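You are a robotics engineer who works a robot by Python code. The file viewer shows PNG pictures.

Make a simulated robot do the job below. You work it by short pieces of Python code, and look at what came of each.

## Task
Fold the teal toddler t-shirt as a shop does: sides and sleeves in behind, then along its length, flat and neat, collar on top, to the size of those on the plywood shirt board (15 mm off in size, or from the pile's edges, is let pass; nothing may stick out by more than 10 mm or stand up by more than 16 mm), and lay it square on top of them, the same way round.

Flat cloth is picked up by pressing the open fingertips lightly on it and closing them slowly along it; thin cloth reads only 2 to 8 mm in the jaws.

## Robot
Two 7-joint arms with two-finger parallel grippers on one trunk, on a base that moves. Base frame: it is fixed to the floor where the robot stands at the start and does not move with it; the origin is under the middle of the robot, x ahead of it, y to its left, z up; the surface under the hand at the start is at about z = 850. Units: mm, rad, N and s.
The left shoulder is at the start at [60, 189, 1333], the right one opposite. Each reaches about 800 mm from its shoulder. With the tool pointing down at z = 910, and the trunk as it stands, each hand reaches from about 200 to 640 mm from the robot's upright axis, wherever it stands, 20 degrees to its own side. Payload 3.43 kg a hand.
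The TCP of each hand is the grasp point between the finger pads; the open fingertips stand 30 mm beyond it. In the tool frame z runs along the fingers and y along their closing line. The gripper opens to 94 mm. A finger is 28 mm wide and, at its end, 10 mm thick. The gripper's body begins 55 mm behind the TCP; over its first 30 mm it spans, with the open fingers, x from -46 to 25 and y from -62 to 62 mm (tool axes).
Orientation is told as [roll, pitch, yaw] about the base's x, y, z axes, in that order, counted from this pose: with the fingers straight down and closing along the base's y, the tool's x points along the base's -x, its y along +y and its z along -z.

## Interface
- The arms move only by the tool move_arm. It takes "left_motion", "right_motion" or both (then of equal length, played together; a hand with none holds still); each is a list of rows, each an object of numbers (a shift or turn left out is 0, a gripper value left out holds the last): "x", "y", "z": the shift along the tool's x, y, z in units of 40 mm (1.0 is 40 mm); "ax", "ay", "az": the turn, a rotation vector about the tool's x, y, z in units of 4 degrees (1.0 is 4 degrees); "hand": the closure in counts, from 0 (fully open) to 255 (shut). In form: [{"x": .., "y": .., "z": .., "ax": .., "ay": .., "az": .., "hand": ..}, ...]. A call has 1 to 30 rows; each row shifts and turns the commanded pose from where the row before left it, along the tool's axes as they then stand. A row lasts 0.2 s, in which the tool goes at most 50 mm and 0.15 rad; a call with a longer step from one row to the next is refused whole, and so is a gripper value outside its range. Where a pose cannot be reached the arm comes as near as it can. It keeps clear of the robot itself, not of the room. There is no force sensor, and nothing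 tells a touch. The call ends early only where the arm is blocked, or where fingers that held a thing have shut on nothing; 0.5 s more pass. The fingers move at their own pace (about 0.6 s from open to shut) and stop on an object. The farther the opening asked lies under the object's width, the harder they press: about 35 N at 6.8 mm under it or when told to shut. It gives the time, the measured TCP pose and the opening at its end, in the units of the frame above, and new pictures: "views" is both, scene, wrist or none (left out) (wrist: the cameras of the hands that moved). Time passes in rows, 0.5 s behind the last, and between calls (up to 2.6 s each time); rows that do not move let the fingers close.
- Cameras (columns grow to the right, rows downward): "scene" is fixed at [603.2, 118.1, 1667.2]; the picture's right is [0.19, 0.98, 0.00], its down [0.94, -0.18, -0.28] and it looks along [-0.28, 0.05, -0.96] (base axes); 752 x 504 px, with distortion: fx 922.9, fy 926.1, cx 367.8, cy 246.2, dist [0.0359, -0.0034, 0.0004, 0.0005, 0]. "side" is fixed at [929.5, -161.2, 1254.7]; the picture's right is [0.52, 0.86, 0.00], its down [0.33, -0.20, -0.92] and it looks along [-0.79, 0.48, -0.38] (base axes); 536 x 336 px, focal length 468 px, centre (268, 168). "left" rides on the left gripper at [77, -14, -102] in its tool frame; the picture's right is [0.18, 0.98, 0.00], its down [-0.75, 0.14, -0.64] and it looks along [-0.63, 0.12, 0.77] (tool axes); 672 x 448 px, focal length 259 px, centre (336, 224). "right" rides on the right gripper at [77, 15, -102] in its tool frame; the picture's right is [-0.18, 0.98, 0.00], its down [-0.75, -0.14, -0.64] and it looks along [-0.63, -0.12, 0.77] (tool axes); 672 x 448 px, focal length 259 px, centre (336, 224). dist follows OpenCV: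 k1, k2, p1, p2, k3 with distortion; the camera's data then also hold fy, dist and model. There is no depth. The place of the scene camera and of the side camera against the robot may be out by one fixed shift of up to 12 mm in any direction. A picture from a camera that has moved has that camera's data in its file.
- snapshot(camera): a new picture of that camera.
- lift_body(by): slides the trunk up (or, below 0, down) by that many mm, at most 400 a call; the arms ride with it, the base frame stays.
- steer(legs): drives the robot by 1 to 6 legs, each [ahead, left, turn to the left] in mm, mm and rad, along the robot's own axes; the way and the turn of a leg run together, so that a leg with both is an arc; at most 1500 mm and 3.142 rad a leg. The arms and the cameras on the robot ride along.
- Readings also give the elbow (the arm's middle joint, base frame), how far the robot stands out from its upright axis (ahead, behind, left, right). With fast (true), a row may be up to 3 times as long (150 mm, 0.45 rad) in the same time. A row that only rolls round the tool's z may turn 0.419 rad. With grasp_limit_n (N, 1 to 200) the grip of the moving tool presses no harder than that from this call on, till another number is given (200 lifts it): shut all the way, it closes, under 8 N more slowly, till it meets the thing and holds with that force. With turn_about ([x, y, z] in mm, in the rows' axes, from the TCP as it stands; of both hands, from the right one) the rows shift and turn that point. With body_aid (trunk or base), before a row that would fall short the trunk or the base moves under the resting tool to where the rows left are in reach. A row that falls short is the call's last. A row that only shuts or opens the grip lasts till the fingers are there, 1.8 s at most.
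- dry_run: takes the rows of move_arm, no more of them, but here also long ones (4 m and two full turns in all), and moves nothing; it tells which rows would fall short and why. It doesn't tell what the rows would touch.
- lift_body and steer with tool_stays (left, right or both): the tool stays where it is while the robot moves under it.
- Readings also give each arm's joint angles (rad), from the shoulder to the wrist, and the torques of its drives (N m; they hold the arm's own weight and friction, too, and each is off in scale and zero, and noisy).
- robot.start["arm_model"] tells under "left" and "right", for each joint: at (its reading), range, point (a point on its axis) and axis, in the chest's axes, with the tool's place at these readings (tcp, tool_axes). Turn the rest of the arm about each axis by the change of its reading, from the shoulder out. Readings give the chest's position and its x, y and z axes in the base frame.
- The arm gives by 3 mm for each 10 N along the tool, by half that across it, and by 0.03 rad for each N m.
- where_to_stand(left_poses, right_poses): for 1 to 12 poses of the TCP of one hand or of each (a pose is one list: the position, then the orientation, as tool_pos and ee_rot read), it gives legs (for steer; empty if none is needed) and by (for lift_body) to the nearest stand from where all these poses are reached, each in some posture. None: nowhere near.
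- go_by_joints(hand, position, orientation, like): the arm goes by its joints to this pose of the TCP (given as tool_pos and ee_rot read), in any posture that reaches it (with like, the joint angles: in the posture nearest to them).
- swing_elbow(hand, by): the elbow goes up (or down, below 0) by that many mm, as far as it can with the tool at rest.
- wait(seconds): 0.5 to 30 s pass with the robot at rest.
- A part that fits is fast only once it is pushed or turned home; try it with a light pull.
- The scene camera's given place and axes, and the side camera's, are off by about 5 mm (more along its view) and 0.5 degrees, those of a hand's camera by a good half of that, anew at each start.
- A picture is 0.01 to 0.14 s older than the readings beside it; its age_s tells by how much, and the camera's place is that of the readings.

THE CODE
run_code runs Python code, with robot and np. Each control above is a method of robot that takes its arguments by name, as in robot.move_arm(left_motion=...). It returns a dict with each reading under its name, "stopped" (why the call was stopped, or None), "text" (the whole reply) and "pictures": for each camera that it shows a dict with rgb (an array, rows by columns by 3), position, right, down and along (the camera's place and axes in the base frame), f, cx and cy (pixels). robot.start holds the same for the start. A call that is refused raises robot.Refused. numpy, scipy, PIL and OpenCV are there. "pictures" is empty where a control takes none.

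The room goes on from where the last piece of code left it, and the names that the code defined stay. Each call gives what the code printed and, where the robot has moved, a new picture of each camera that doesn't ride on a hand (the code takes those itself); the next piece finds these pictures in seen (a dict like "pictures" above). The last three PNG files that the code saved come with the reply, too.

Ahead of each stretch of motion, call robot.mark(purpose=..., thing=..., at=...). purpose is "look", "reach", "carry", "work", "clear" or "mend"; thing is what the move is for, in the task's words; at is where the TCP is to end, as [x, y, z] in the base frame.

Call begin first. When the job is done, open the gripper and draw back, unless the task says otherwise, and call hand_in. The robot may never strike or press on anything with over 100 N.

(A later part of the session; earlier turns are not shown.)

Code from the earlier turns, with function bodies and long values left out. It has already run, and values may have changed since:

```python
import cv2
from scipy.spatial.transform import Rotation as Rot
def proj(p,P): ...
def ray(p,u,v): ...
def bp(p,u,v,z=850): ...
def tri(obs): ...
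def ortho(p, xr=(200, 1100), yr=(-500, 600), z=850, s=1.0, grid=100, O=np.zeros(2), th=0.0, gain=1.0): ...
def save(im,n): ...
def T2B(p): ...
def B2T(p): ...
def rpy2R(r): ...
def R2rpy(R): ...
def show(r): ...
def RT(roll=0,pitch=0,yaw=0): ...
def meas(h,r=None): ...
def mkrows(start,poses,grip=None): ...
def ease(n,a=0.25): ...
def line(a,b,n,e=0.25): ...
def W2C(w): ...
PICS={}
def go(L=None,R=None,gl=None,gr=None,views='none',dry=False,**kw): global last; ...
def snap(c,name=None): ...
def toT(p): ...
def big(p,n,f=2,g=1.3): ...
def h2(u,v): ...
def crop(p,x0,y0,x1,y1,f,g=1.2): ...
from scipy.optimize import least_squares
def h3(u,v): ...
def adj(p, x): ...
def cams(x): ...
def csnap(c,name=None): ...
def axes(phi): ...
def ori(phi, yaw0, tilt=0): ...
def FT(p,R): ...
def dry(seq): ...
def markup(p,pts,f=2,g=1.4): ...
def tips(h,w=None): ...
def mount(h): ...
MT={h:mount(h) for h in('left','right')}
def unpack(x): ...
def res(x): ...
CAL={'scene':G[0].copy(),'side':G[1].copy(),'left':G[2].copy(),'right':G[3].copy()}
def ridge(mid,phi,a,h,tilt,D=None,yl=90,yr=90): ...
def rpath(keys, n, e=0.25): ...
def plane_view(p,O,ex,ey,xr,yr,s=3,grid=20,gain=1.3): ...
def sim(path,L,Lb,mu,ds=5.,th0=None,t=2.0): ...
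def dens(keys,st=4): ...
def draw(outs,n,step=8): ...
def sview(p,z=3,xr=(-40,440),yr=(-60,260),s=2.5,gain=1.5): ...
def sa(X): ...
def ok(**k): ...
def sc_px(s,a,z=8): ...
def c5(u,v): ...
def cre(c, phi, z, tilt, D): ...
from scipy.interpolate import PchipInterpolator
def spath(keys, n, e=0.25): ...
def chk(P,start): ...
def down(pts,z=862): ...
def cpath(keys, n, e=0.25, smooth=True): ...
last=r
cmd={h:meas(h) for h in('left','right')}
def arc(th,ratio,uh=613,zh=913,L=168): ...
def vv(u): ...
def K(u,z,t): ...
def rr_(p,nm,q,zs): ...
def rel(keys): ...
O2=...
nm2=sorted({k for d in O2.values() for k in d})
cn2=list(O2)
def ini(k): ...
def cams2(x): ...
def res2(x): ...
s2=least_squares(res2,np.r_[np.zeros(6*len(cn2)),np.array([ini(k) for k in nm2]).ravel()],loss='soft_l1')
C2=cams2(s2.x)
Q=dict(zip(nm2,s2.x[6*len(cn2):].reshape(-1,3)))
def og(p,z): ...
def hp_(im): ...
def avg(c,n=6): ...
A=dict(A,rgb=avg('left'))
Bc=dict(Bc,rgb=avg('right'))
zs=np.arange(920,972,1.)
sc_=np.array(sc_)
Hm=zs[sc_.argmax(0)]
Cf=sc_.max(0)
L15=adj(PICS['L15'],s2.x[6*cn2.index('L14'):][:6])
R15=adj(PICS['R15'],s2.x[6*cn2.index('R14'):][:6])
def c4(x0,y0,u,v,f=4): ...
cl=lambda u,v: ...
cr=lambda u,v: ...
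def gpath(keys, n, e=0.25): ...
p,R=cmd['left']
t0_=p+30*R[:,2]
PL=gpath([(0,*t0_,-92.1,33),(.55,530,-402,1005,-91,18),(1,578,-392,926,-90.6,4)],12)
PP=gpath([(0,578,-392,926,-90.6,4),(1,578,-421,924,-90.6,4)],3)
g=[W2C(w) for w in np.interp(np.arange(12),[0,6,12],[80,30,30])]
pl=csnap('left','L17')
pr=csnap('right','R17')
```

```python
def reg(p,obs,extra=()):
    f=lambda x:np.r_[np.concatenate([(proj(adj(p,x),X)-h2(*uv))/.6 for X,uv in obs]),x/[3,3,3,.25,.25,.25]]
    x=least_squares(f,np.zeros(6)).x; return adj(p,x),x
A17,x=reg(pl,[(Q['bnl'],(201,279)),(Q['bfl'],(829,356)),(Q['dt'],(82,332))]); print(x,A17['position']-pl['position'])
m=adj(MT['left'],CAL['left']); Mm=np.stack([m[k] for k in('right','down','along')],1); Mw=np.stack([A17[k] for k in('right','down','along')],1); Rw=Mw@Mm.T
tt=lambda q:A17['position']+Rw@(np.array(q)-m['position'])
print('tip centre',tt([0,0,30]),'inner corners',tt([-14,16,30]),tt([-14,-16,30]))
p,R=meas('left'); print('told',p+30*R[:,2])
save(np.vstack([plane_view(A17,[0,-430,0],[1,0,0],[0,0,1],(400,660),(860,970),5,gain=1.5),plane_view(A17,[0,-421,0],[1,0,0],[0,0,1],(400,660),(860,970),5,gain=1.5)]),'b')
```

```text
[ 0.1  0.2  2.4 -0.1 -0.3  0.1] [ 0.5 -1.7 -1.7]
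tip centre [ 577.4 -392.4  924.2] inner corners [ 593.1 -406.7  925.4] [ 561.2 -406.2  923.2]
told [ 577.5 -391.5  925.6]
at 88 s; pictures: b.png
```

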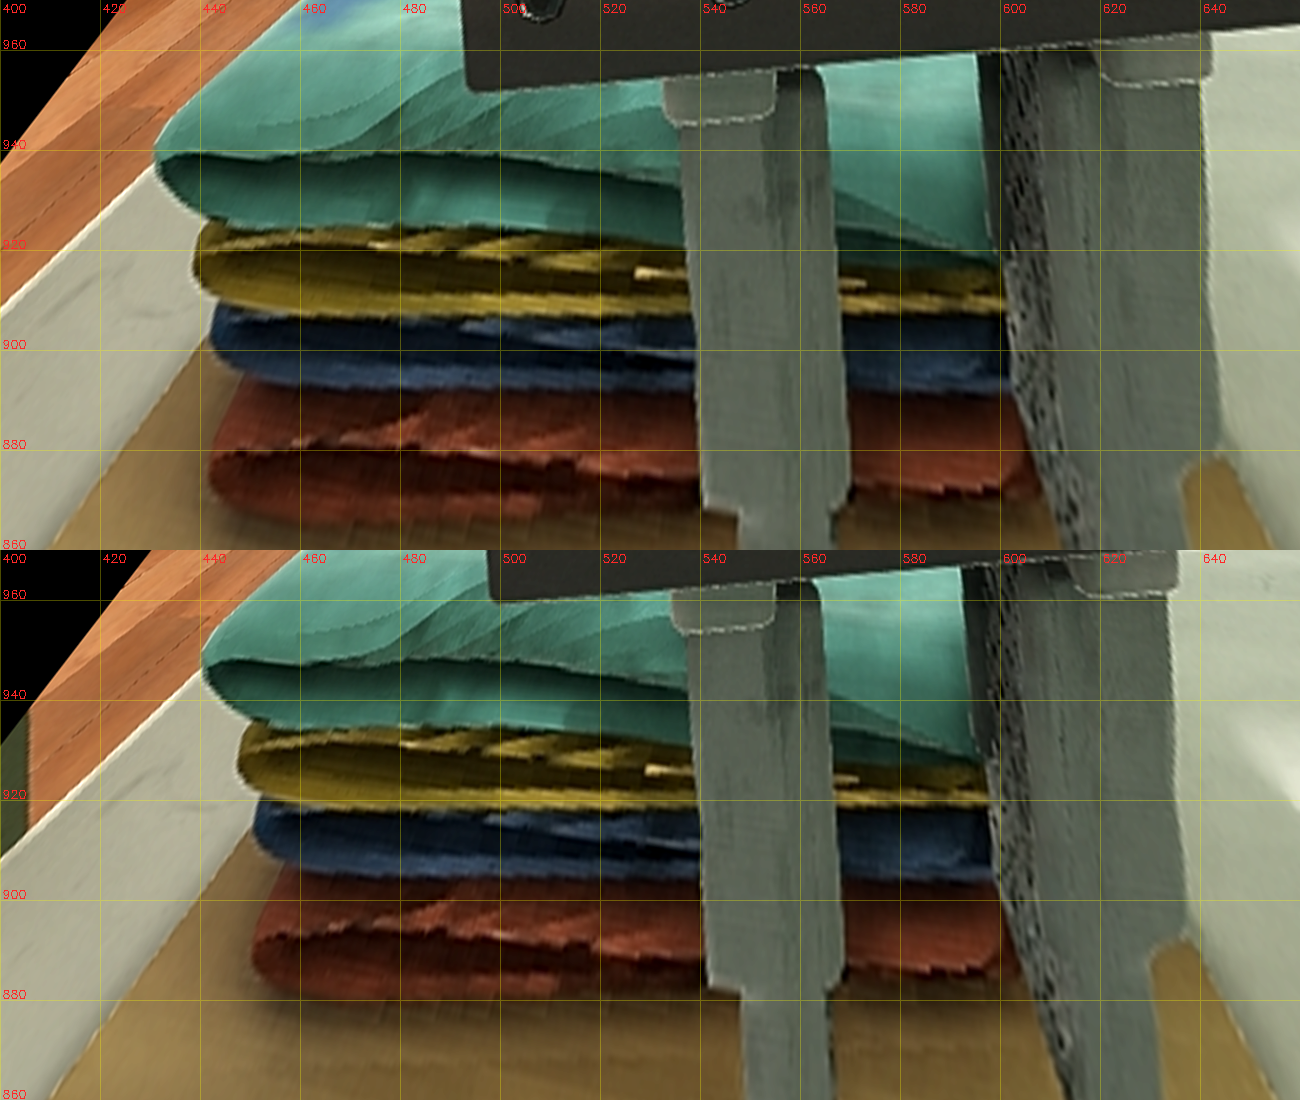

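```python
PP=gpath([(0,578,-392,926,-90.6,4),(1,574,-421,926,-90.6,4)],6,.35)
robot.mark(purpose='mend',thing='folded teal toddler t-shirt, left shoulder edge',at=T2B(PP[-1][0]).tolist())
r=go(L=PP)
pl=csnap('left','L18');pr=csnap('right','R18')
save(np.vstack([crop(pl,60,100,460,300,3,1.3),np.pad(np.hstack([crop(PICS['R17'],240,80,430,280,3,1.5),crop(pr,240,80,430,280,3,1.5)]),((0,0),(0,60),(0,0)))]),'b')
```

```text
left T [ 571.5 -420.6  955.6] rpy [  4.2   0.1 -90.6] w 29.6 q [-0.197, 1.621, -0.291, 1.035, -0.023, 0.702, -1.37]
right T [ 407.  -577.9 1075. ] rpy [-33.   -0.1  87.9] w 94.0 q [-0.431, 0.159, 1.136, 1.59, -2.382, 0.367, 1.25]
stopped None t 89.8 base [176.0, -475.4, 0.422] chest [178.6, -475.4, 1334.0]
at 91 s; pictures: scene, side, b.png
```

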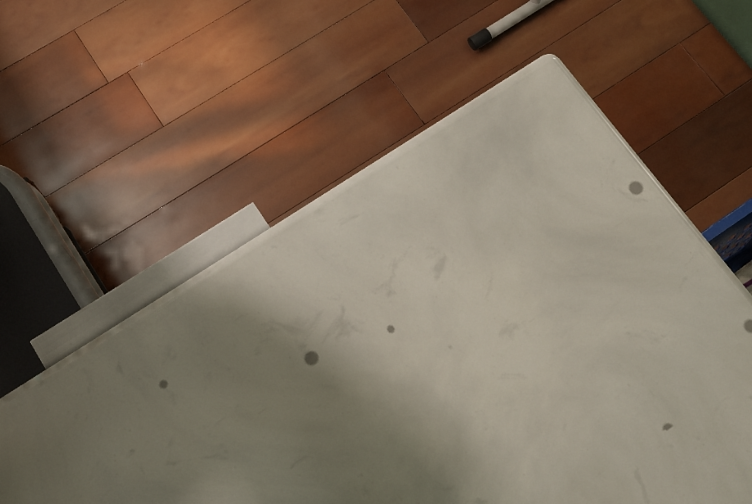

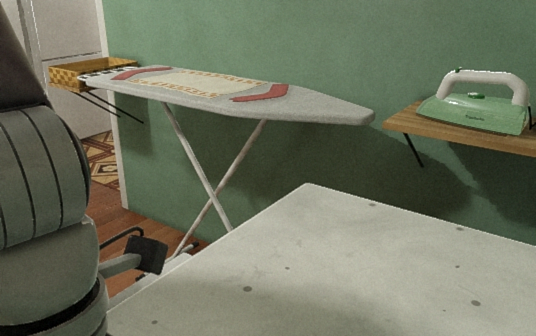

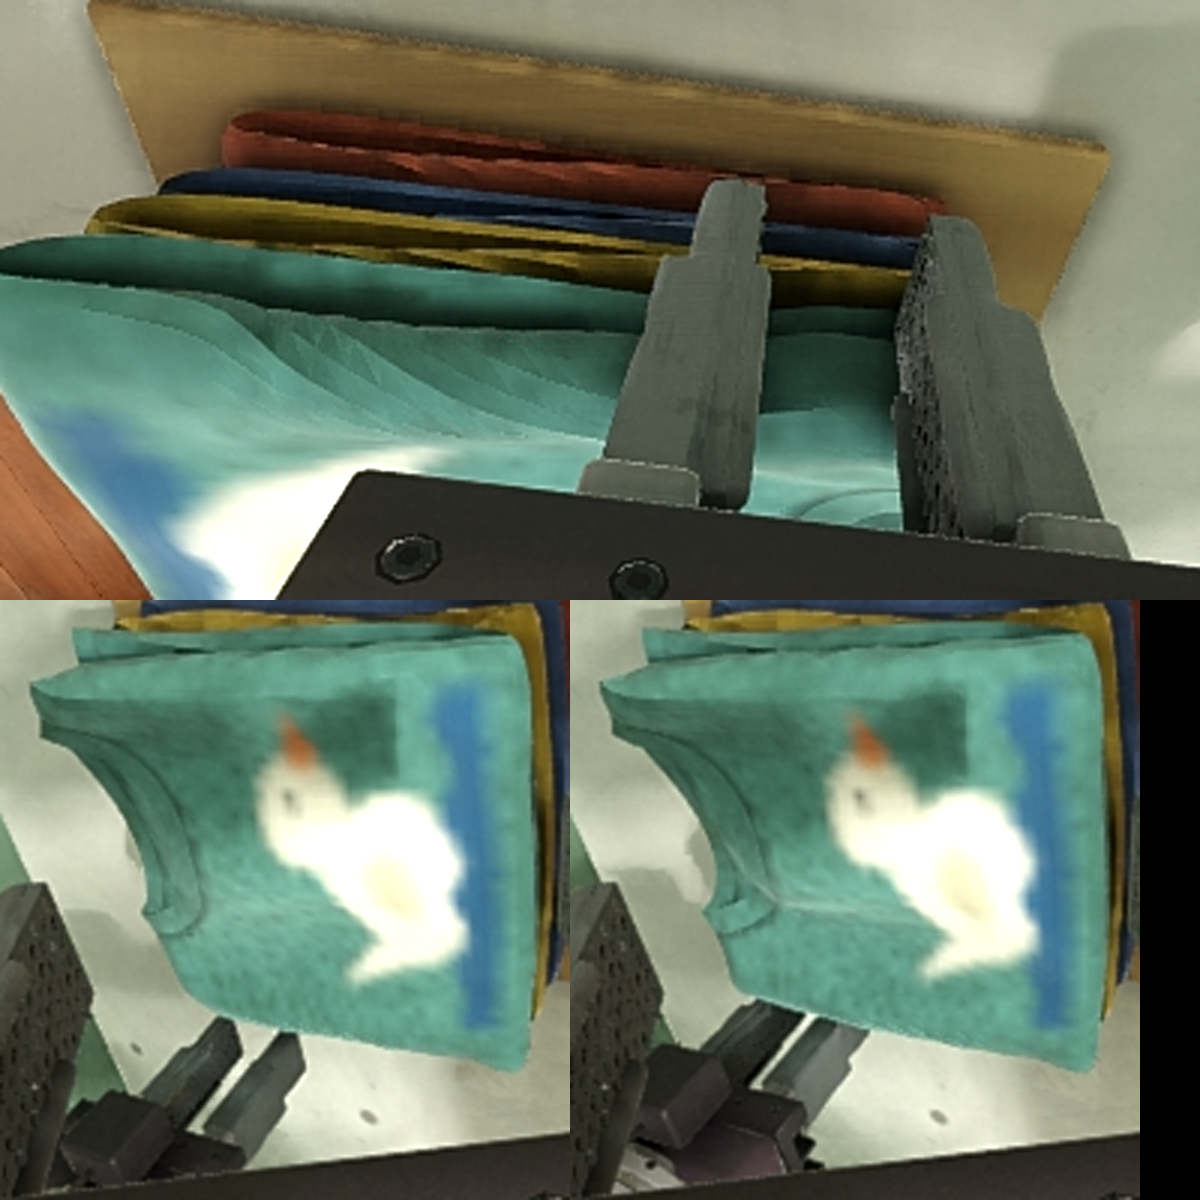

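```python
PP=gpath([(0,574,-421,926,-90.6,4),(.3,573,-402,929,-90.6,4),(.55,566,-400,970,-90.6,6),(1,545,-425,1040,-90.6,12)],9,.3)
g=[W2C(w) for w in np.interp(np.arange(9),[0,3,8],[30,30,94])]
ok(L=PP)
robot.mark(purpose='clear',thing='folded teal toddler t-shirt',at=T2B(PP[-1][0]).tolist())
r=go(L=PP,gl=g)
pl=csnap('left','L19');pr=csnap('right','R19')
save(np.vstack([crop(pl,0,0,672,300,2,1.3),np.pad(np.hstack([crop(PICS['R17'],240,80,430,280,3,1.5),crop(pr,240,80,430,280,3,1.5)]),((0,0),(0,204),(0,0)))]),'b')
```

```text
every row is in reach
left T [ 538.2 -424.6 1069.2] rpy [ 12.1   0.3 -90.6] w 93.7 q [-0.23, 1.136, -0.225, 1.609, -0.124, 0.415, -1.248]
right T [ 407.1 -578.  1075. ] rpy [-33.   -0.1  87.9] w 94.0 q [-0.429, 0.161, 1.136, 1.59, -2.382, 0.367, 1.248]
stopped None t 93.5 base [176.0, -475.4, 0.422] chest [178.4, -475.5, 1334.0]
at 93 s; pictures: scene, side, b.png
```

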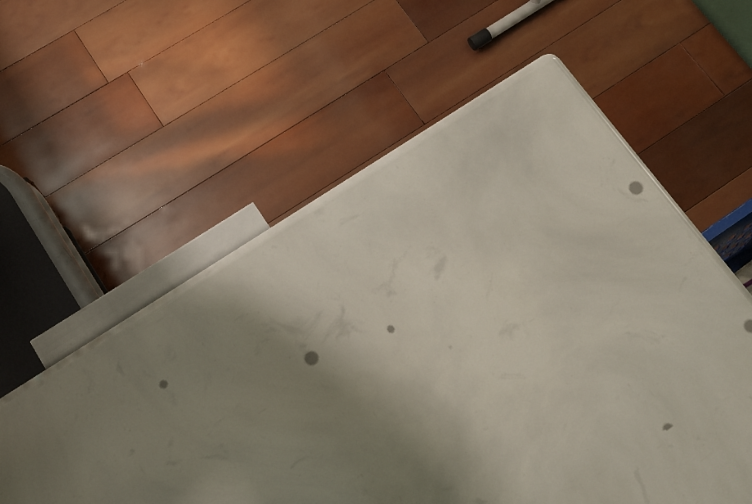

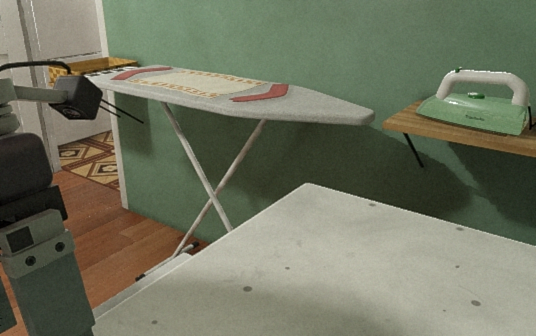

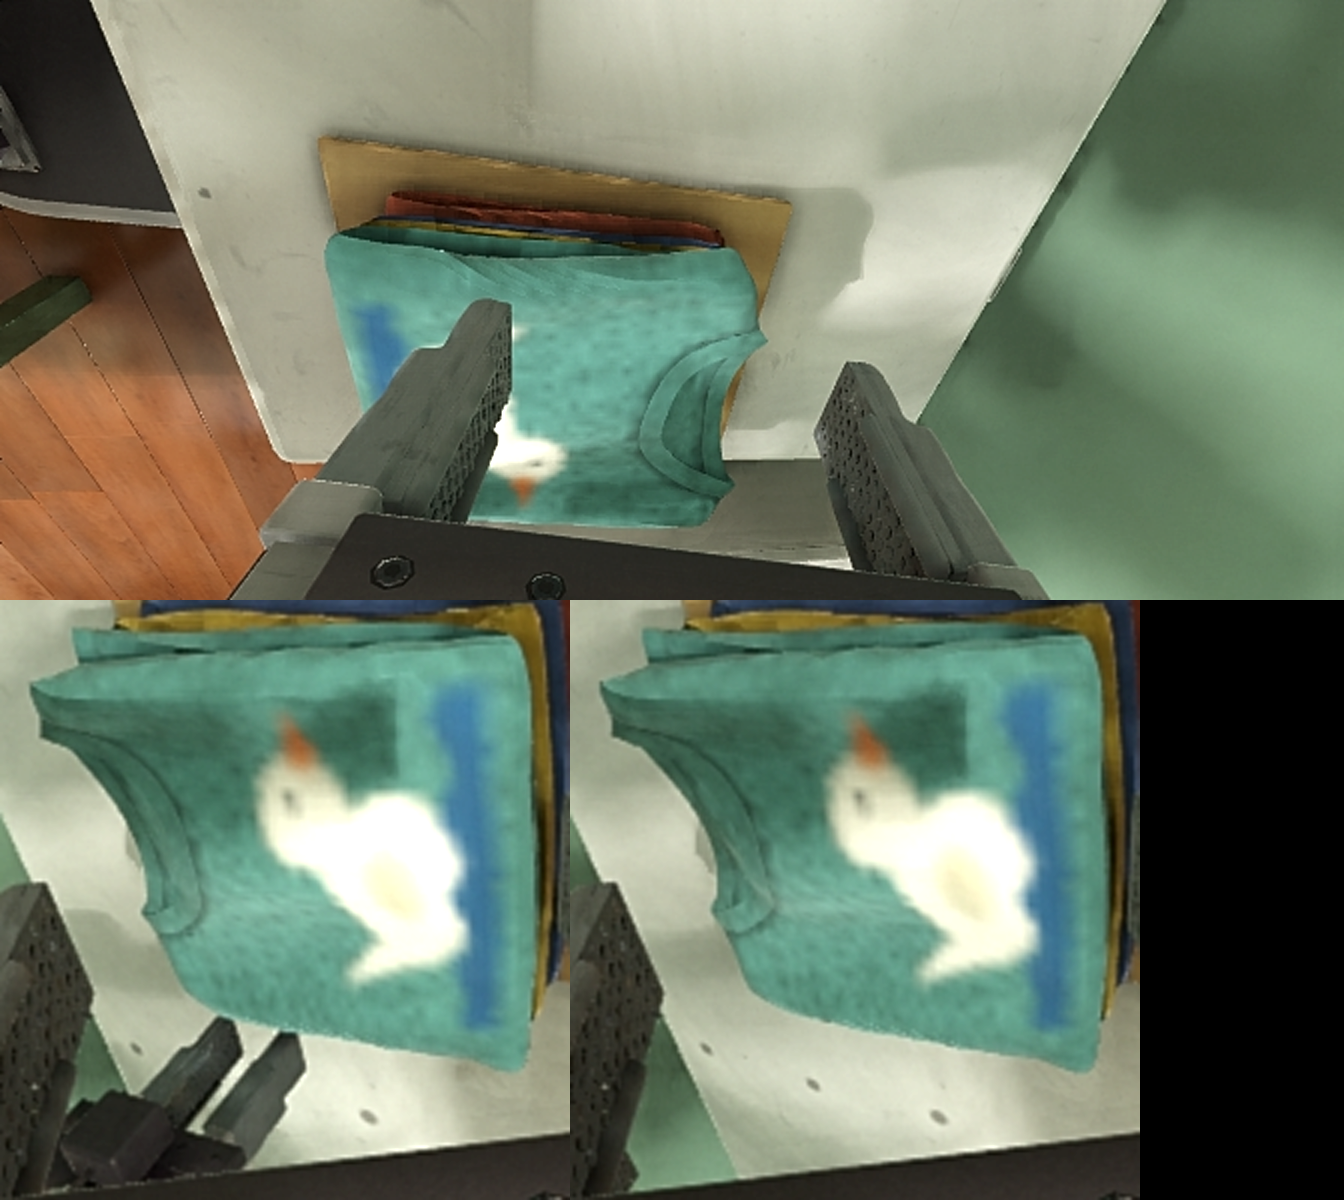

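```python
A19,x=reg(dict(pl,rgb=avg('left')),[(Q['bnl'],(319,139)),(Q['bfl'],(793,202)),(Q['dt'],(205,192)),(Q['eye'],(536,465)),(Q['bk'],(525,489))]); print(x,A19['position'])
B19,x=reg(dict(pr,rgb=avg('right')),[(Q['bnr'],(933,67)),(Q['bfr'],(547,129)),(Q['eye'],(674,293)),(Q['bk'],(679,258)),(Q['br'],(785,216))]); print(x)
print('tipL',tri([(A19,*h2(767,341)),(B19,*c4(240,80,712-570,908-600,3)[::1])]) if 0 else tri([(A19,*h2(767,341)),(B19,*c4(240,80,712-570,908-600,3))]))
print('tipR',tri([(A19,*h2(733,485)),(B19,*c4(240,80,611-570,735-600,3)),(A,*h2(803,388))]))
print('shoulderR',tri([(A19,*h2(706,525)),(B19,*c4(240,80,600-570,684-600,3))]))
print('shoulderL top',tri([(A19,*h2(753,287)),(B19,*c4(240,80,748-570,985-600,3))]))
for nm,q in [('shoulder L low',(734,249)),('edge 560',(640,252)),('edge 500',(480,257)),('hem half 500',(480,237))]: print(nm,[bp(A19,*h2(*q),z) for z in(922,928,932,938)])
def sweep(A,Bc,sg=10):
    zs=np.arange(920,972,1.); S=[]
    for z in zs:
        a,b=hp_(og(A,z)),hp_(og(Bc,z)); Gs=lambda x:cv2.GaussianBlur(x,(0,0),sg)
        S.append(Gs(a*b)/np.sqrt(Gs(a*a)*Gs(b*b)+1e-12))
    S=np.array(S); Hm=zs[S.argmax(0)]; Cf=S.max(0)
    print('    v:',*['%5d'%v for v in range(-430,-601,-10)])
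    for u in range(620,425,-12): print(u,'  ',*['%5s'%('%d'%Hm[(660-u)*2,(-400-v)*2] if Cf[(660-u)*2,(-400-v)*2]>.4 else '.') for v in range(-430,-601,-10)])
sweep(A19,B19,12); print('left-left'); sweep(A19,A,12)
save(np.hstack([ortho(A19,(400,660),(-630,-400),z=932,s=3,grid=10,gain=1.3),ortho(A,(400,660),(-630,-400),z=932,s=3,grid=10,gain=1.3)]),'a')
save(crop(A19,140,60,420,280,5,1.3),'b')
```

```text
[-2.1  0.6  1.  -0.1 -0.   0.2] [ 501.  -346.  1164.3]
[-2.6  2.  -1.8 -0.1  0.   0.1]
tipL (array([ 628. , -471.4,  928.3]), [array([-0.2, -0.2]), array([-0.2, -0. ])])
tipR (array([ 627.2, -567.7,  945.7]), [array([-0.2,  1.1]), array([ 0.2, -0.2]), array([ 0.2, -1. ])])
shoulderR (array([ 610.8, -591. ,  955.1]), [array([-0.6, -0.6]), array([-0.9, -0.1])])
shoulderL top (array([ 605.4, -436.5,  941.6]), [array([0.2, 0.1]), array([0.2, 0. ])])
shoulder L low [array([ 599., -426.,  922.]), array([ 596.6, -424. ,  928. ]), array([ 595. , -422.7,  932. ]), array([ 592.6, -420.7,  938. ])]
edge 560 [array([ 552.8, -431.7,  922. ]), array([ 551.5, -429.6,  928. ]), array([ 550.6, -428.2,  932. ]), array([ 549.3, -426. ,  938. ])]
edge 500 [array([ 481. , -440.4,  922. ]), array([ 481.5, -438.1,  928. ]), array([ 481.8, -436.5,  932. ]), array([ 482.3, -434.2,  938. ])]
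hem half 500 [array([ 481.6, -431.6,  922. ]), array([ 482.1, -429.5,  928. ]), array([ 482.4, -428.1,  932. ]), array([ 482.9, -425.9,  938. ])]
    v:  -430  -440  -450  -460  -470  -480  -490  -500  -510  -520  -530  -540  -550  -560  -570  -580  -590  -600
620      931   933   934   934   932     .     .     .   959   929   956   933   934     .   951   949   956   955
608        .   934   934   936   936     .     .     .     .   928     .     .   934     .   950   942   956   956
596      966     .   937   936   936   935     .   930     .   938   938   937   943   933     .     .   959     .
584        .     .     .   937   936   935     .     .     .     .   926   931   931   944   945   959   959     .
572        .     .   942   938   937   937   971     .     .   953     .   944   943   943   944   965   938     .
560      970     .   922   939   938   939   945   947   950   949   946   945   944   943   944   952   962   962
548      946   953     .   939   937     .   944     .   950   949   948   945   943   943   950   953   960   960
536        .   953   940   939   937   929   943   944   951   950   947   945   944   944   939   952   957   957
524        .     .     .   940   938   938   943     .   951   951   948   946   944   943   952   952   955     .
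512      941     .     .     .   938     .     .     .   951   951   950   945   944   944   944   952   952   944
500      941     .     .   940     .     .     .     .     .   951   951   945   944   944   944   950   951   943
488      941   957   941     .     .     .     .   920     .     .     .     .     .   944   944   950   949   942
476      940     .   942     .     .     .     .     .     .     .     .     .   920   968   968   948   947   941
464        .     .   971   971   971     .     .     .     .     .     .     .     .   966     .   948     .   940
452        .     .   946   945     .     .     .     .     .     .     .     .     .     .     .     .     .     .
440      935     .   946   945   944     .     .     .     .     .     .     .     .     .     .     .     .     .
428      937   938     .     .     .   943     .     .     .     .     .     .     .     .     .     .     .     .
left-left
    v:  -430  -440  -450  -460  -470  -480  -490  -500  -510  -520  -530  -540  -550  -560  -570  -580  -590  -600
620      956     .   930   931     .   924     .   921   920   931   932   935   935   944   942     .     .     .
608        .     .   931   931   924     .     .     .   930   931   931   934   936   946   951   951     .     .
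596        .     .     .     .   932   933   943   943   930   931   932   933   936   947   947   950     .     .
584        .     .     .   935   936   938   943     .   920   924   925     .   944   946   947   964   969   962
572        .     .     .   937   939   940   943   945     .   956     .   944   943   943   968   966     .     .
560        .     .     .     .   940   942   944   946   947   947   946   944   943   970   968   955     .     .
548        .     .     .     .   938   941   943   947   948   948   947   945   943   944   944   953   949   933
536        .     .     .   938   938   940   942   949   950   949   946   945   944   945   946   952     .     .
524      920   920     .   939   938   938   942   949   950   950   947   945   944   943   950   951   924     .
512        .   923   920   939   937   938   942   949   951   951   948   945   944   943   949   922   923     .
500      934   937     .     .     .     .     .     .     .   951   949   946   945   944   944   928   921     .
488      951   948     .     .     .     .     .     .     .     .     .     .   948   946   945   946     .     .
476      952   940     .   971     .     .     .     .     .     .   932     .     .   971   957     .     .     .
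464      940   940   971   971     .     .     .     .     .     .     .     .     .   940     .     .     .     .
452      940   938   945   942     .     .     .     .     .     .   923   922     .   970   968     .     .     .
440      940   939   946   945   945     .     .     .   951     .     .     .     .   966   965   962     .     .
428        .     .     .   948   946   944     .     .     .     .     .     .     .     .   961   959     .     .
at 93 s; pictures: a.png, b.png
```

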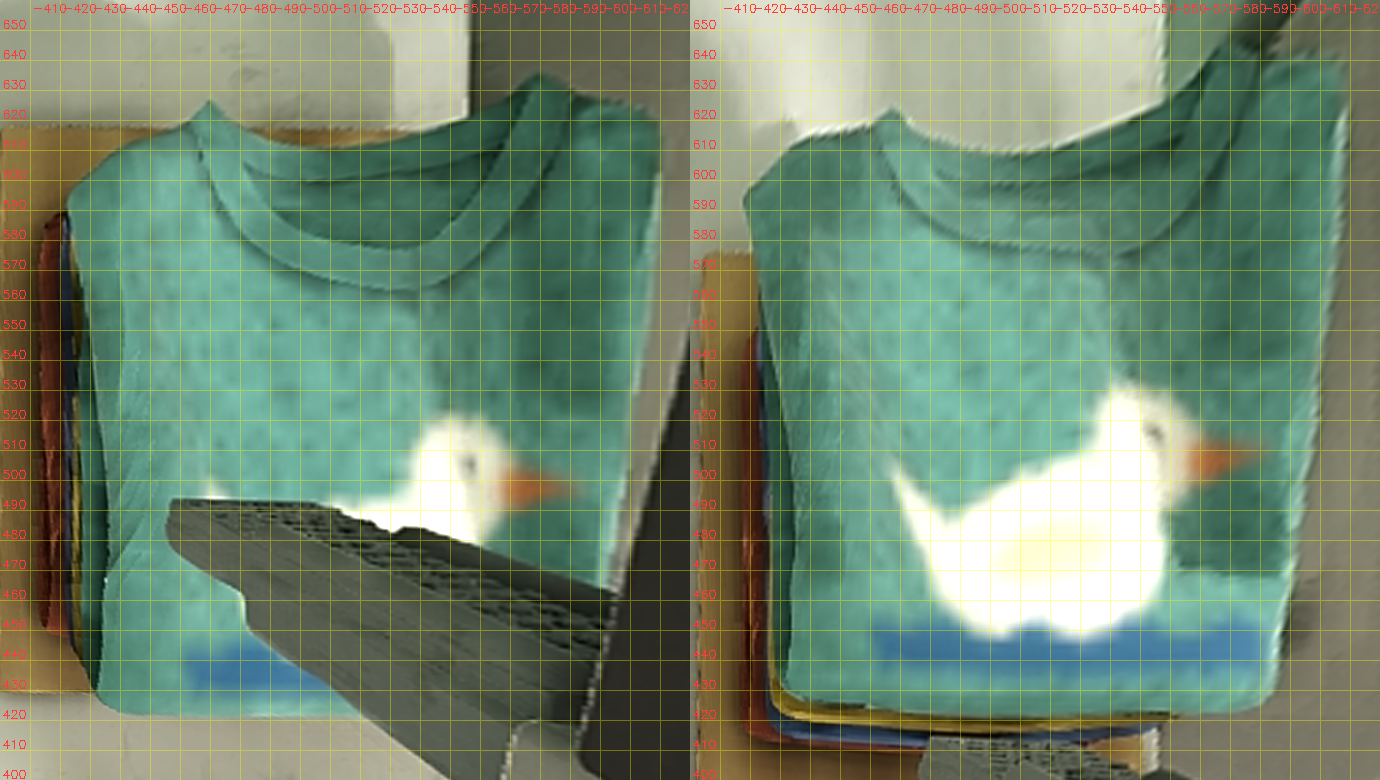

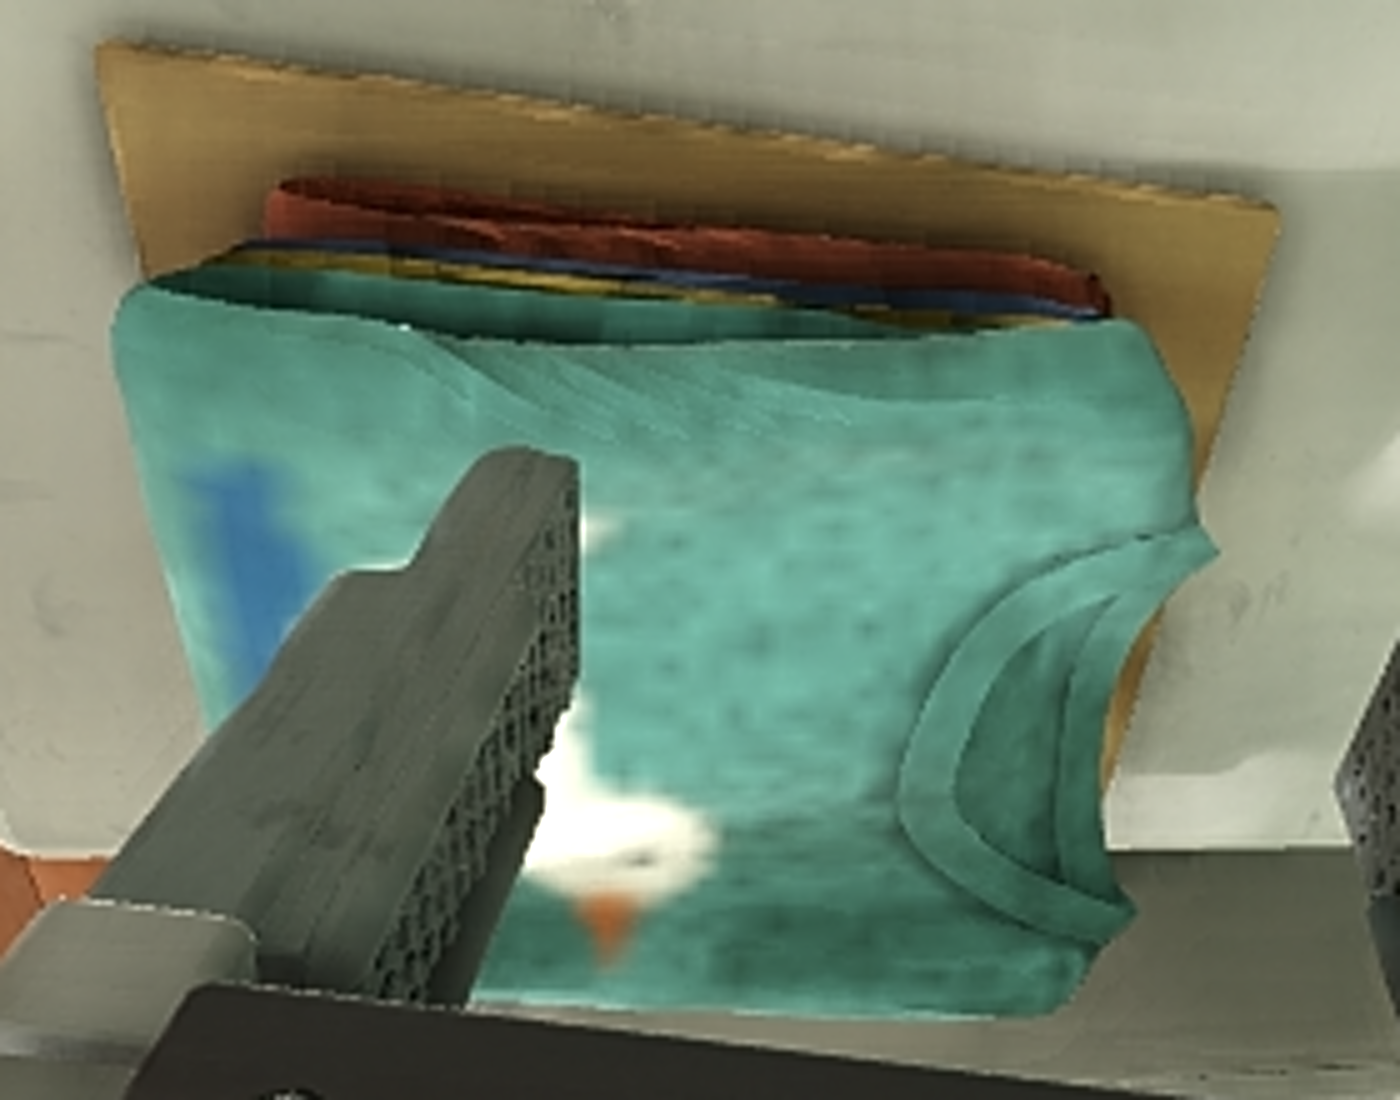

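```python
p,R=cmd['right']; t0_=p+30*R[:,2]; print(t0_)
PR=gpath([(0,*t0_,87.9,33),(.55,525,-574,1020,89,18),(1,574,-566,968,89.4,4)],11)
PP=gpath([(0,574,-566,968,89.4,4),(.5,574,-578,946,89.4,4),(1,574,-588,930,89.4,4)],6)
print(chk(PR,cmd['right'])); ok(R=PR+PP)
g=[W2C(w) for w in np.interp(np.arange(11),[0,6,12],[85,38,38])]
robot.mark(purpose='mend',thing='folded teal toddler t-shirt, right edge',at=T2B(PR[-1][0]).tolist())
r=go(R=PR,gr=g)
pl=csnap('left','L20');pr=csnap('right','R20')
save(np.vstack([crop(pl,0,0,672,300,2,1.3),crop(pr,0,0,672,300,2,1.3)]),'b')
```

```text
[ 423.6 -579.1 1049.8]
[25.172, 0.065]
every row is in reach
left T [ 538.2 -424.3 1069.2] rpy [ 12.1   0.2 -90.6] w 93.7 q [-0.23, 1.133, -0.223, 1.614, -0.124, 0.412, -1.246]
right T [ 571.9 -564.8  998.2] rpy [-4.1  0.1 89.6] w 38.0 q [-0.241, 1.518, -0.3, 1.11, -0.028, 0.744, -1.297]
stopped None t 96.7 base [176.0, -475.4, 0.422] chest [179.0, -475.0, 1334.0]
at 97 s; pictures: scene, side, b.png
```

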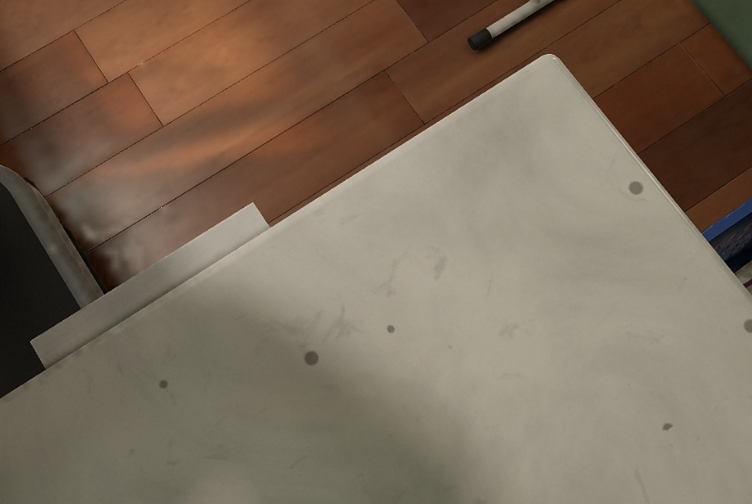

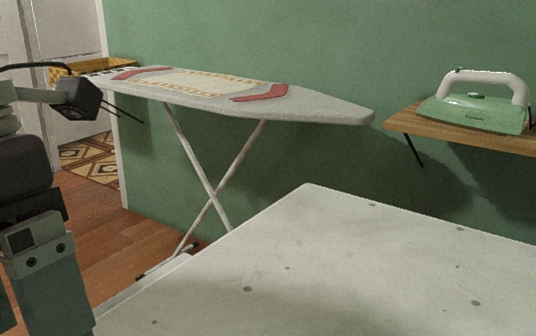

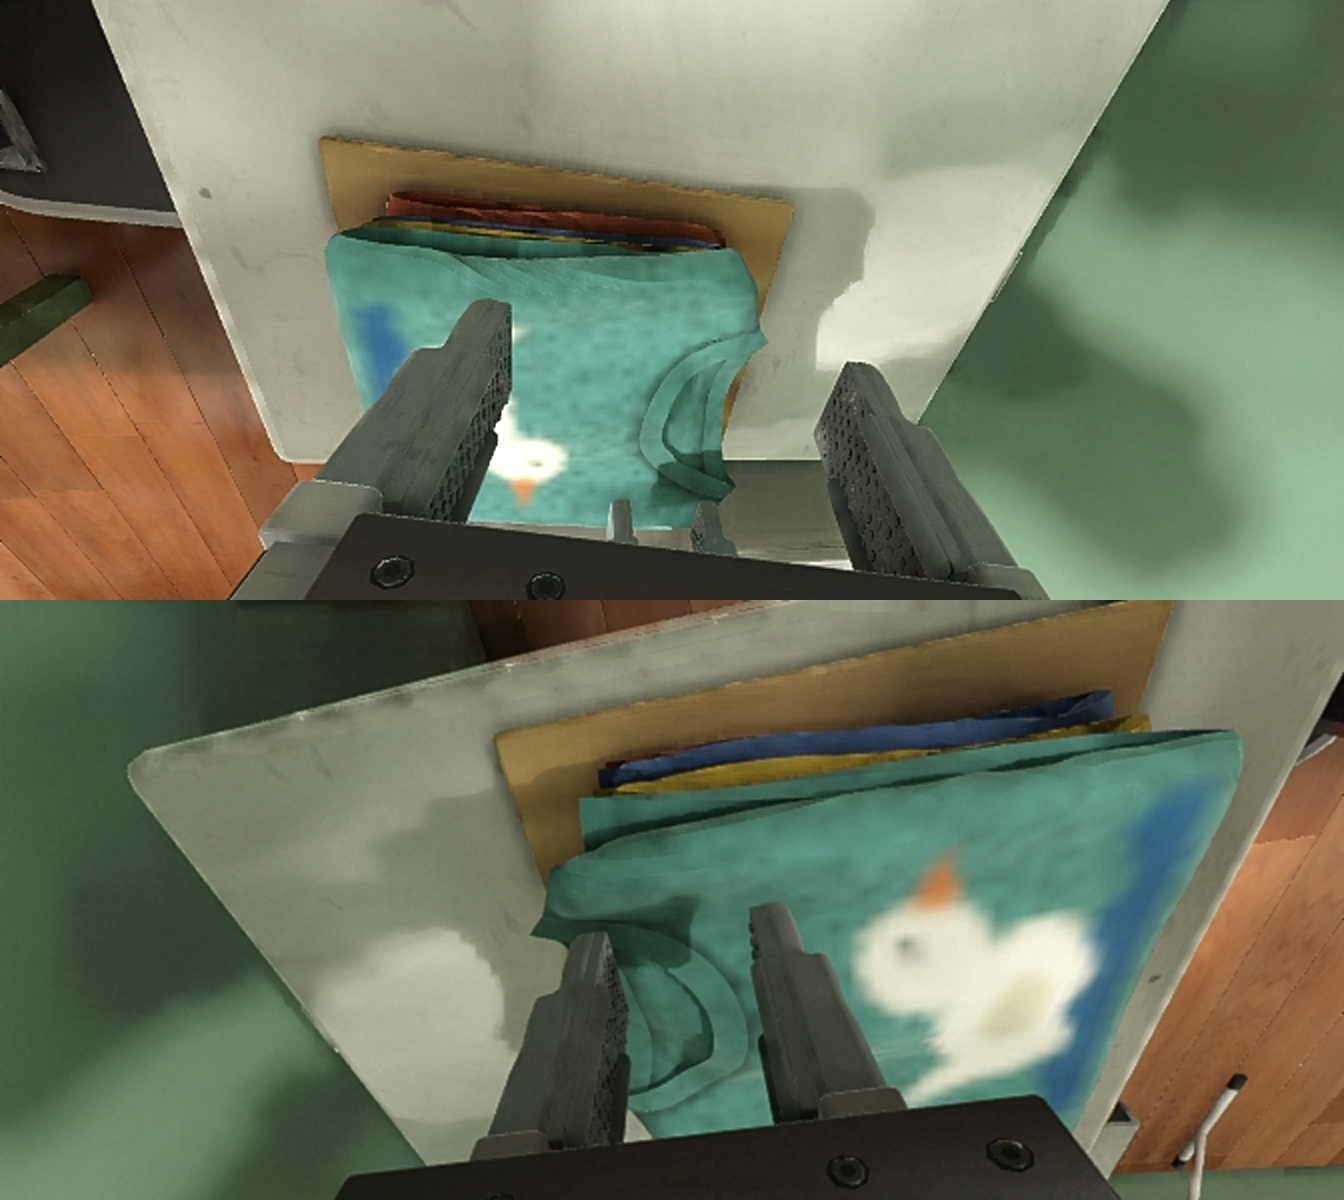

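```python
B20,x=reg(dict(pr,rgb=avg('right')),[(Q['bfr'],(495,136)),(Q['eye'],(908,345)),(Q['bk'],(935,290)),(Q['wing'],(1017,405)),(Q['br'],(1196,193)),(Q['dt'],(1156,378))]); print(x,B20['position']-pr['position'])
print('hemR',tri([(B20,*h2(580,199)),(Bc,*cr(1012,135))]))
print('shR',tri([(B20,*h2(551,270)),(Bc,*cr(947,217))]))
print('tipR',tri([(B20,*h2(531,334)),(B19,*c4(240,80,611-570,735-600,3)),(A19,*h2(733,485))]))
sweep(B20,B19,8)
save(crop(B20,240,30,640,230,4,1.6),'b')
```

```text
[-0.3  0.9 -0.6 -0.3 -0.6 -0.2] [0.2 0.2 1. ]
hemR (array([ 604.1, -603.1,  929.5]), [array([-0.1, -0.6]), array([0.1, 0.3])])
shR (array([ 611.7, -591. ,  953. ]), [array([-0.1, -0.4]), array([0. , 0.2])])
tipR (array([ 628.8, -567.4,  944.5]), [array([1.3, 0.1]), array([ 0.2, -0.3]), array([0.8, 0.2])])
    v:  -430  -440  -450  -460  -470  -480  -490  -500  -510  -520  -530  -540  -550  -560  -570  -580  -590  -600
620      920   951   932   932   964     .     .     .   955   923     .     .   920   923   945   948   950     .
608      943     .   955   933   932   968   971     .     .   922   925     .     .   930   944     .     .     .
596        .   928   933   933   933   970     .   928   948   936   920   934   937   941   950   926   929     .
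584      924   927   931   933   934   934     .   960   929     .   957   958   958   942   949   926   932   944
572        .   931     .   936   935   936   926   956   926   951   957   943   942   942     .   921   936   920
560      943     .   933   926   944   945   943     .   952   930     .   942   942     .     .   920   944   922
548        .   926     .     .     .     .     .     .   953   923   970   953     .     .     .   928   932   933
536        .     .     .     .   951     .     .     .   922   966   937     .   971   971   922   951   944   964
524      971     .     .     .   953   920   922   925   937   939     .   944   942   942   968   920   948   967
512      971     .     .   920   941   959   920     .   920   950   948   944   943   942   945   922   933   970
500        .   930   968   940   940   936   940   944   949   950   951   945   944   943   947   949   941   971
488      971     .   939   943   935   936   938   942   946   950   952   945   944   943   955   927   961   961
476      969   965     .   946   934   936   937   941   945   948   947   945   944   942   920   944   938   943
464        .     .     .   964   934   938   939   941   942   944   940   942   944   940   941   932   937   938
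452        .   924     .     .     .   939   940   941   940   940   940   940   940   941   963   923   928     .
440        .   969   933     .   920   941   941   941   940   939   940   940   941   941   942   941   938     .
428        .   963     .     .   965   940   940   939   961   963   961   970   935   934   934   952   951     .
at 97 s; pictures: b.png
```

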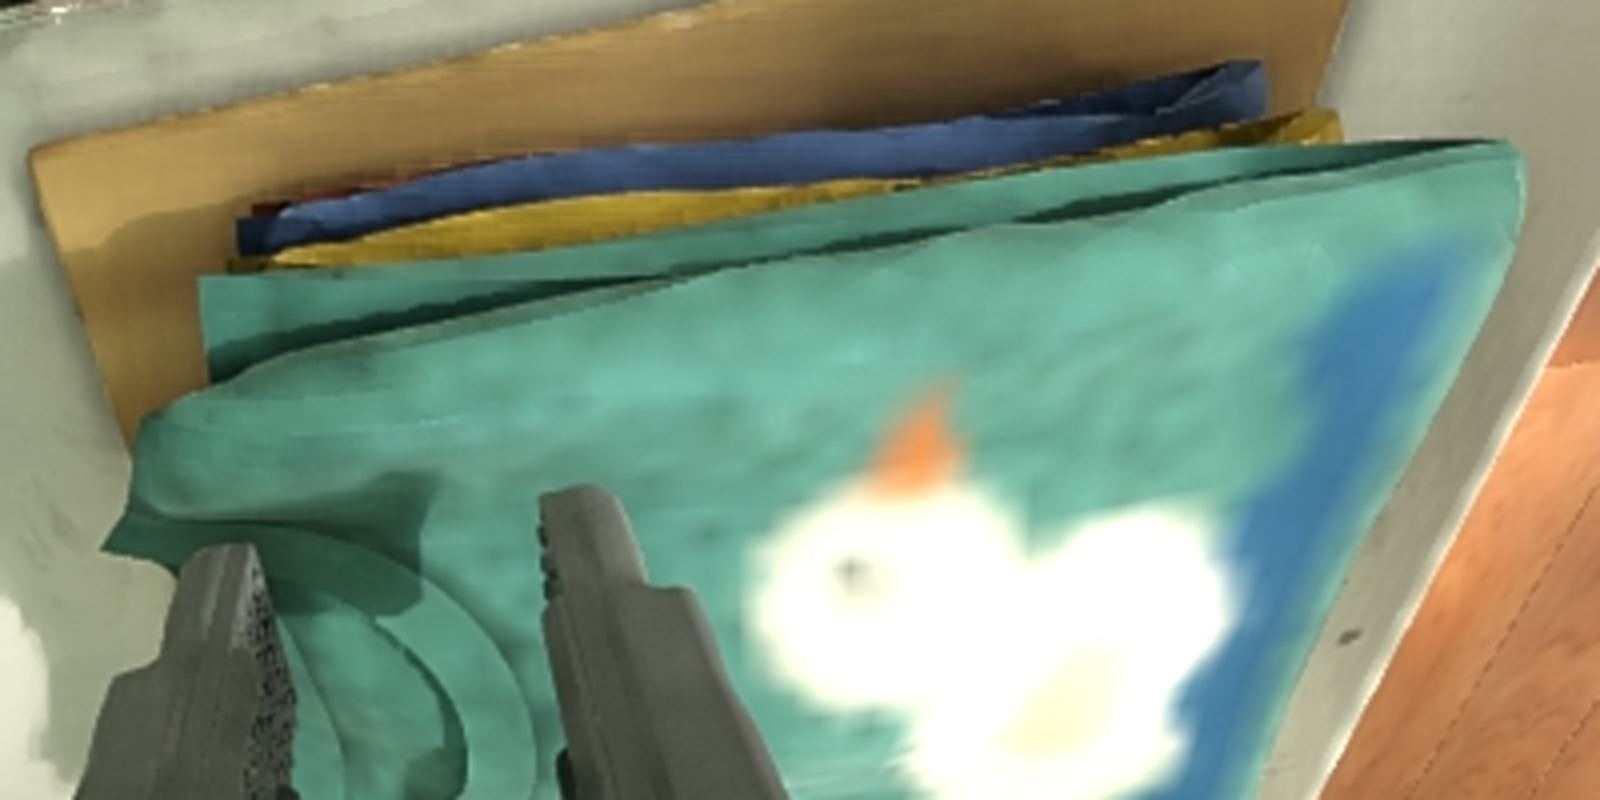

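```python
tq=np.array(last['right_joint torques'])
PP=gpath([(0,574,-566,968,89.4,4),(.25,574,-570,956,89.4,4),(.65,574,-583,941,89.4,4),(1,574,-587,929,89.4,4)],8,.3)
ok(R=PP)
robot.mark(purpose='mend',thing='folded teal toddler t-shirt, right edge',at=T2B(PP[-1][0]).tolist())
r=go(R=PP)
print(PP[-1][0],np.array(r['right_joint torques'])-tq)
pl=csnap('left','L21');pr=csnap('right','R21')
save(np.vstack([crop(pl,0,0,672,300,2,1.3),crop(pr,0,0,672,300,2,1.3)]),'b')
```

```text
every row is in reach
left T [ 538.2 -424.4 1069.1] rpy [ 12.1   0.2 -90.6] w 93.7 q [-0.23, 1.134, -0.223, 1.613, -0.124, 0.414, -1.248]
right T [ 571.9 -586.   959.8] rpy [-4.   0.  89.5] w 38.0 q [-0.202, 1.6, -0.276, 1.037, -0.024, 0.707, -1.337]
stopped None t 98.7 base [176.0, -475.4, 0.422] chest [178.8, -475.2, 1334.0]
[ 571.9 -587.   958.9] [-0.   1.3  1.4  0.8 -0.1 -0.2  0. ]
at 100 s; pictures: scene, side, b.png
```

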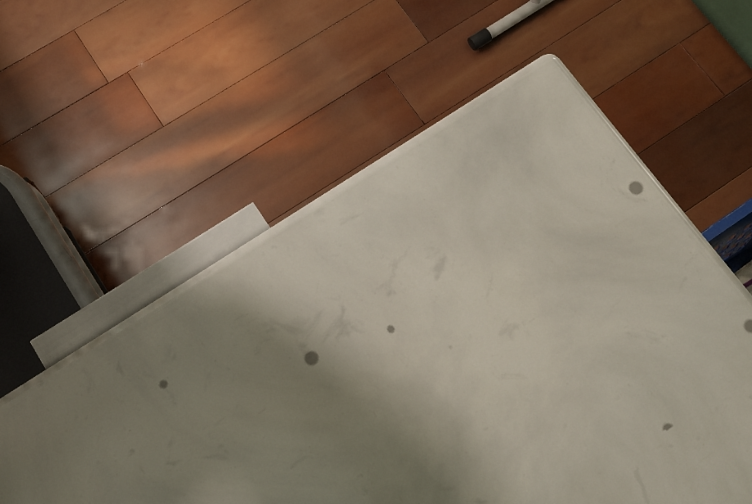

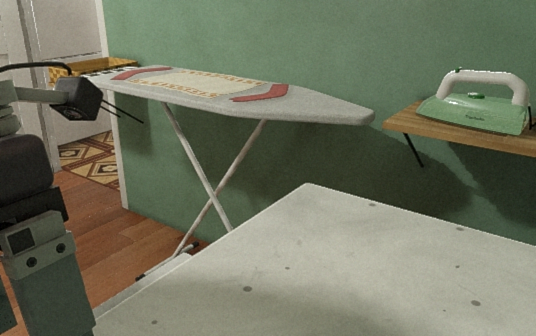

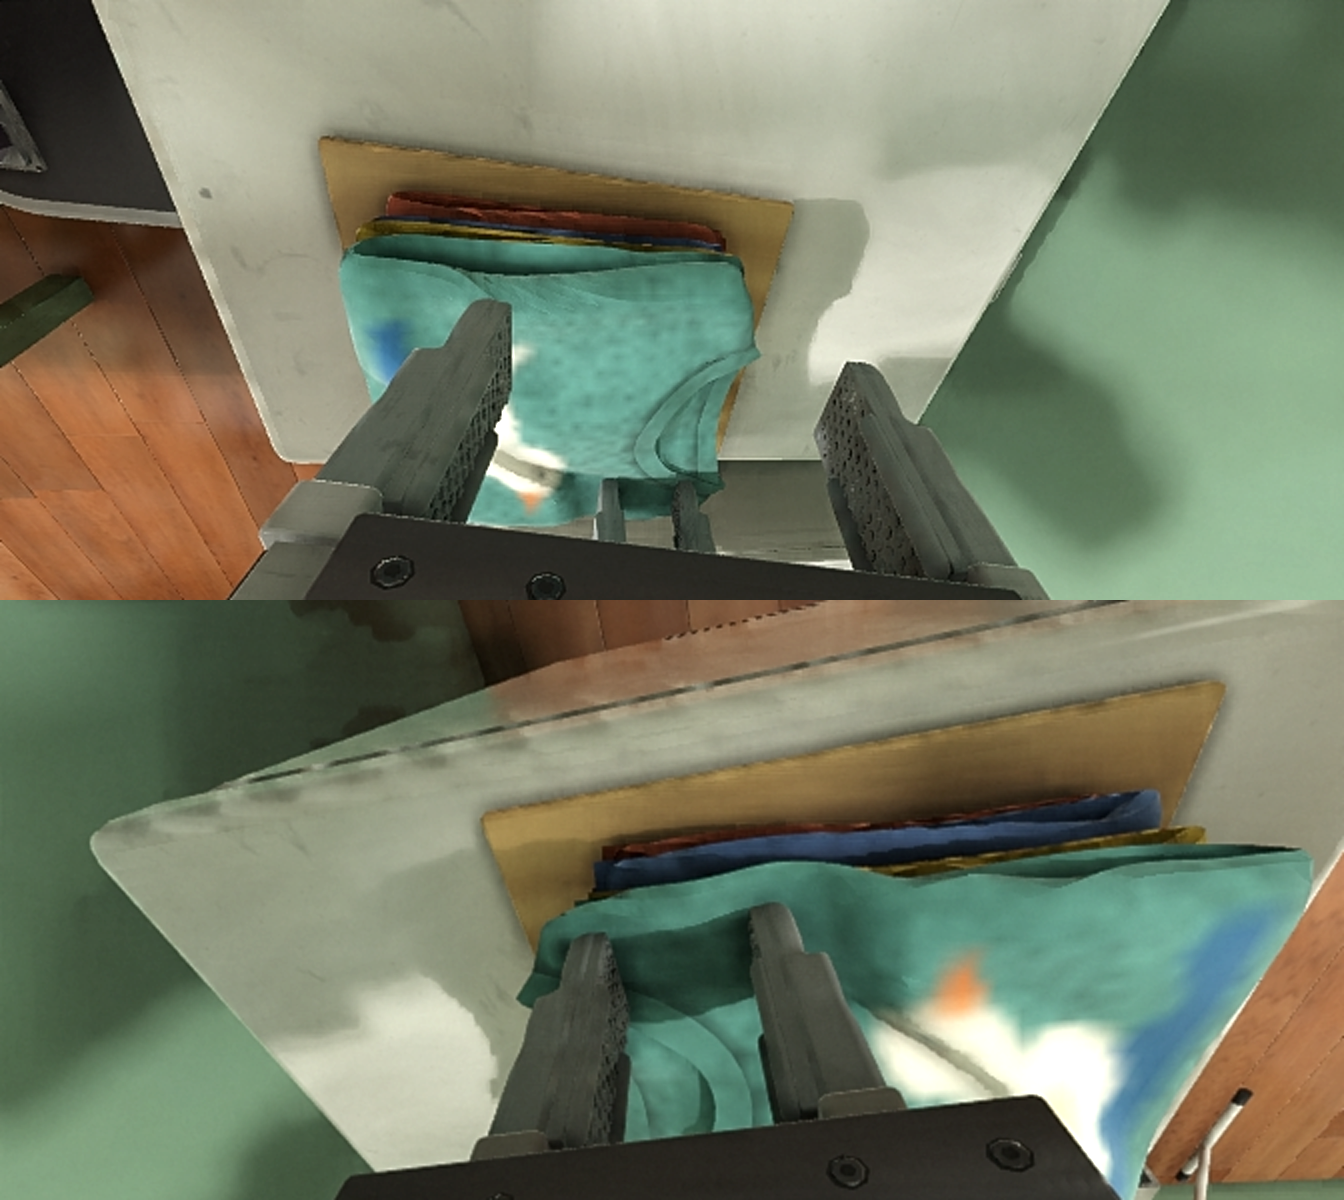

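```python
PP=gpath([(0,574,-587,929,89.4,4),(.2,574,-587,945,89.4,4),(.45,572,-588,978,89.4,5),(1,535,-590,1045,89.4,12)],9,.3)
g=[W2C(w) for w in np.interp(np.arange(9),[0,4,8],[38,38,94])]
ok(R=PP)
robot.mark(purpose='clear',thing='folded teal toddler t-shirt',at=T2B(PP[-1][0]).tolist())
r=go(R=PP,gr=g)
pl=csnap('left','L22');pr=csnap('right','R22')
save(np.vstack([crop(pl,0,0,672,300,2,1.3),crop(pr,0,0,672,300,2,1.3)]),'b')
```

```text
every row is in reach
left T [ 538.5 -424.5 1069. ] rpy [ 12.1   0.3 -90.6] w 93.7 q [-0.23, 1.134, -0.223, 1.611, -0.124, 0.415, -1.248]
right T [ 528.5 -589.6 1074.8] rpy [-12.1  -0.3  89.5] w 94.0 q [-0.225, 1.086, -0.202, 1.67, -0.12, 0.382, -1.225]
stopped None t 101.6 base [176.0, -475.4, 0.422] chest [178.9, -475.2, 1334.0]
at 102 s; pictures: scene, side, b.png
```

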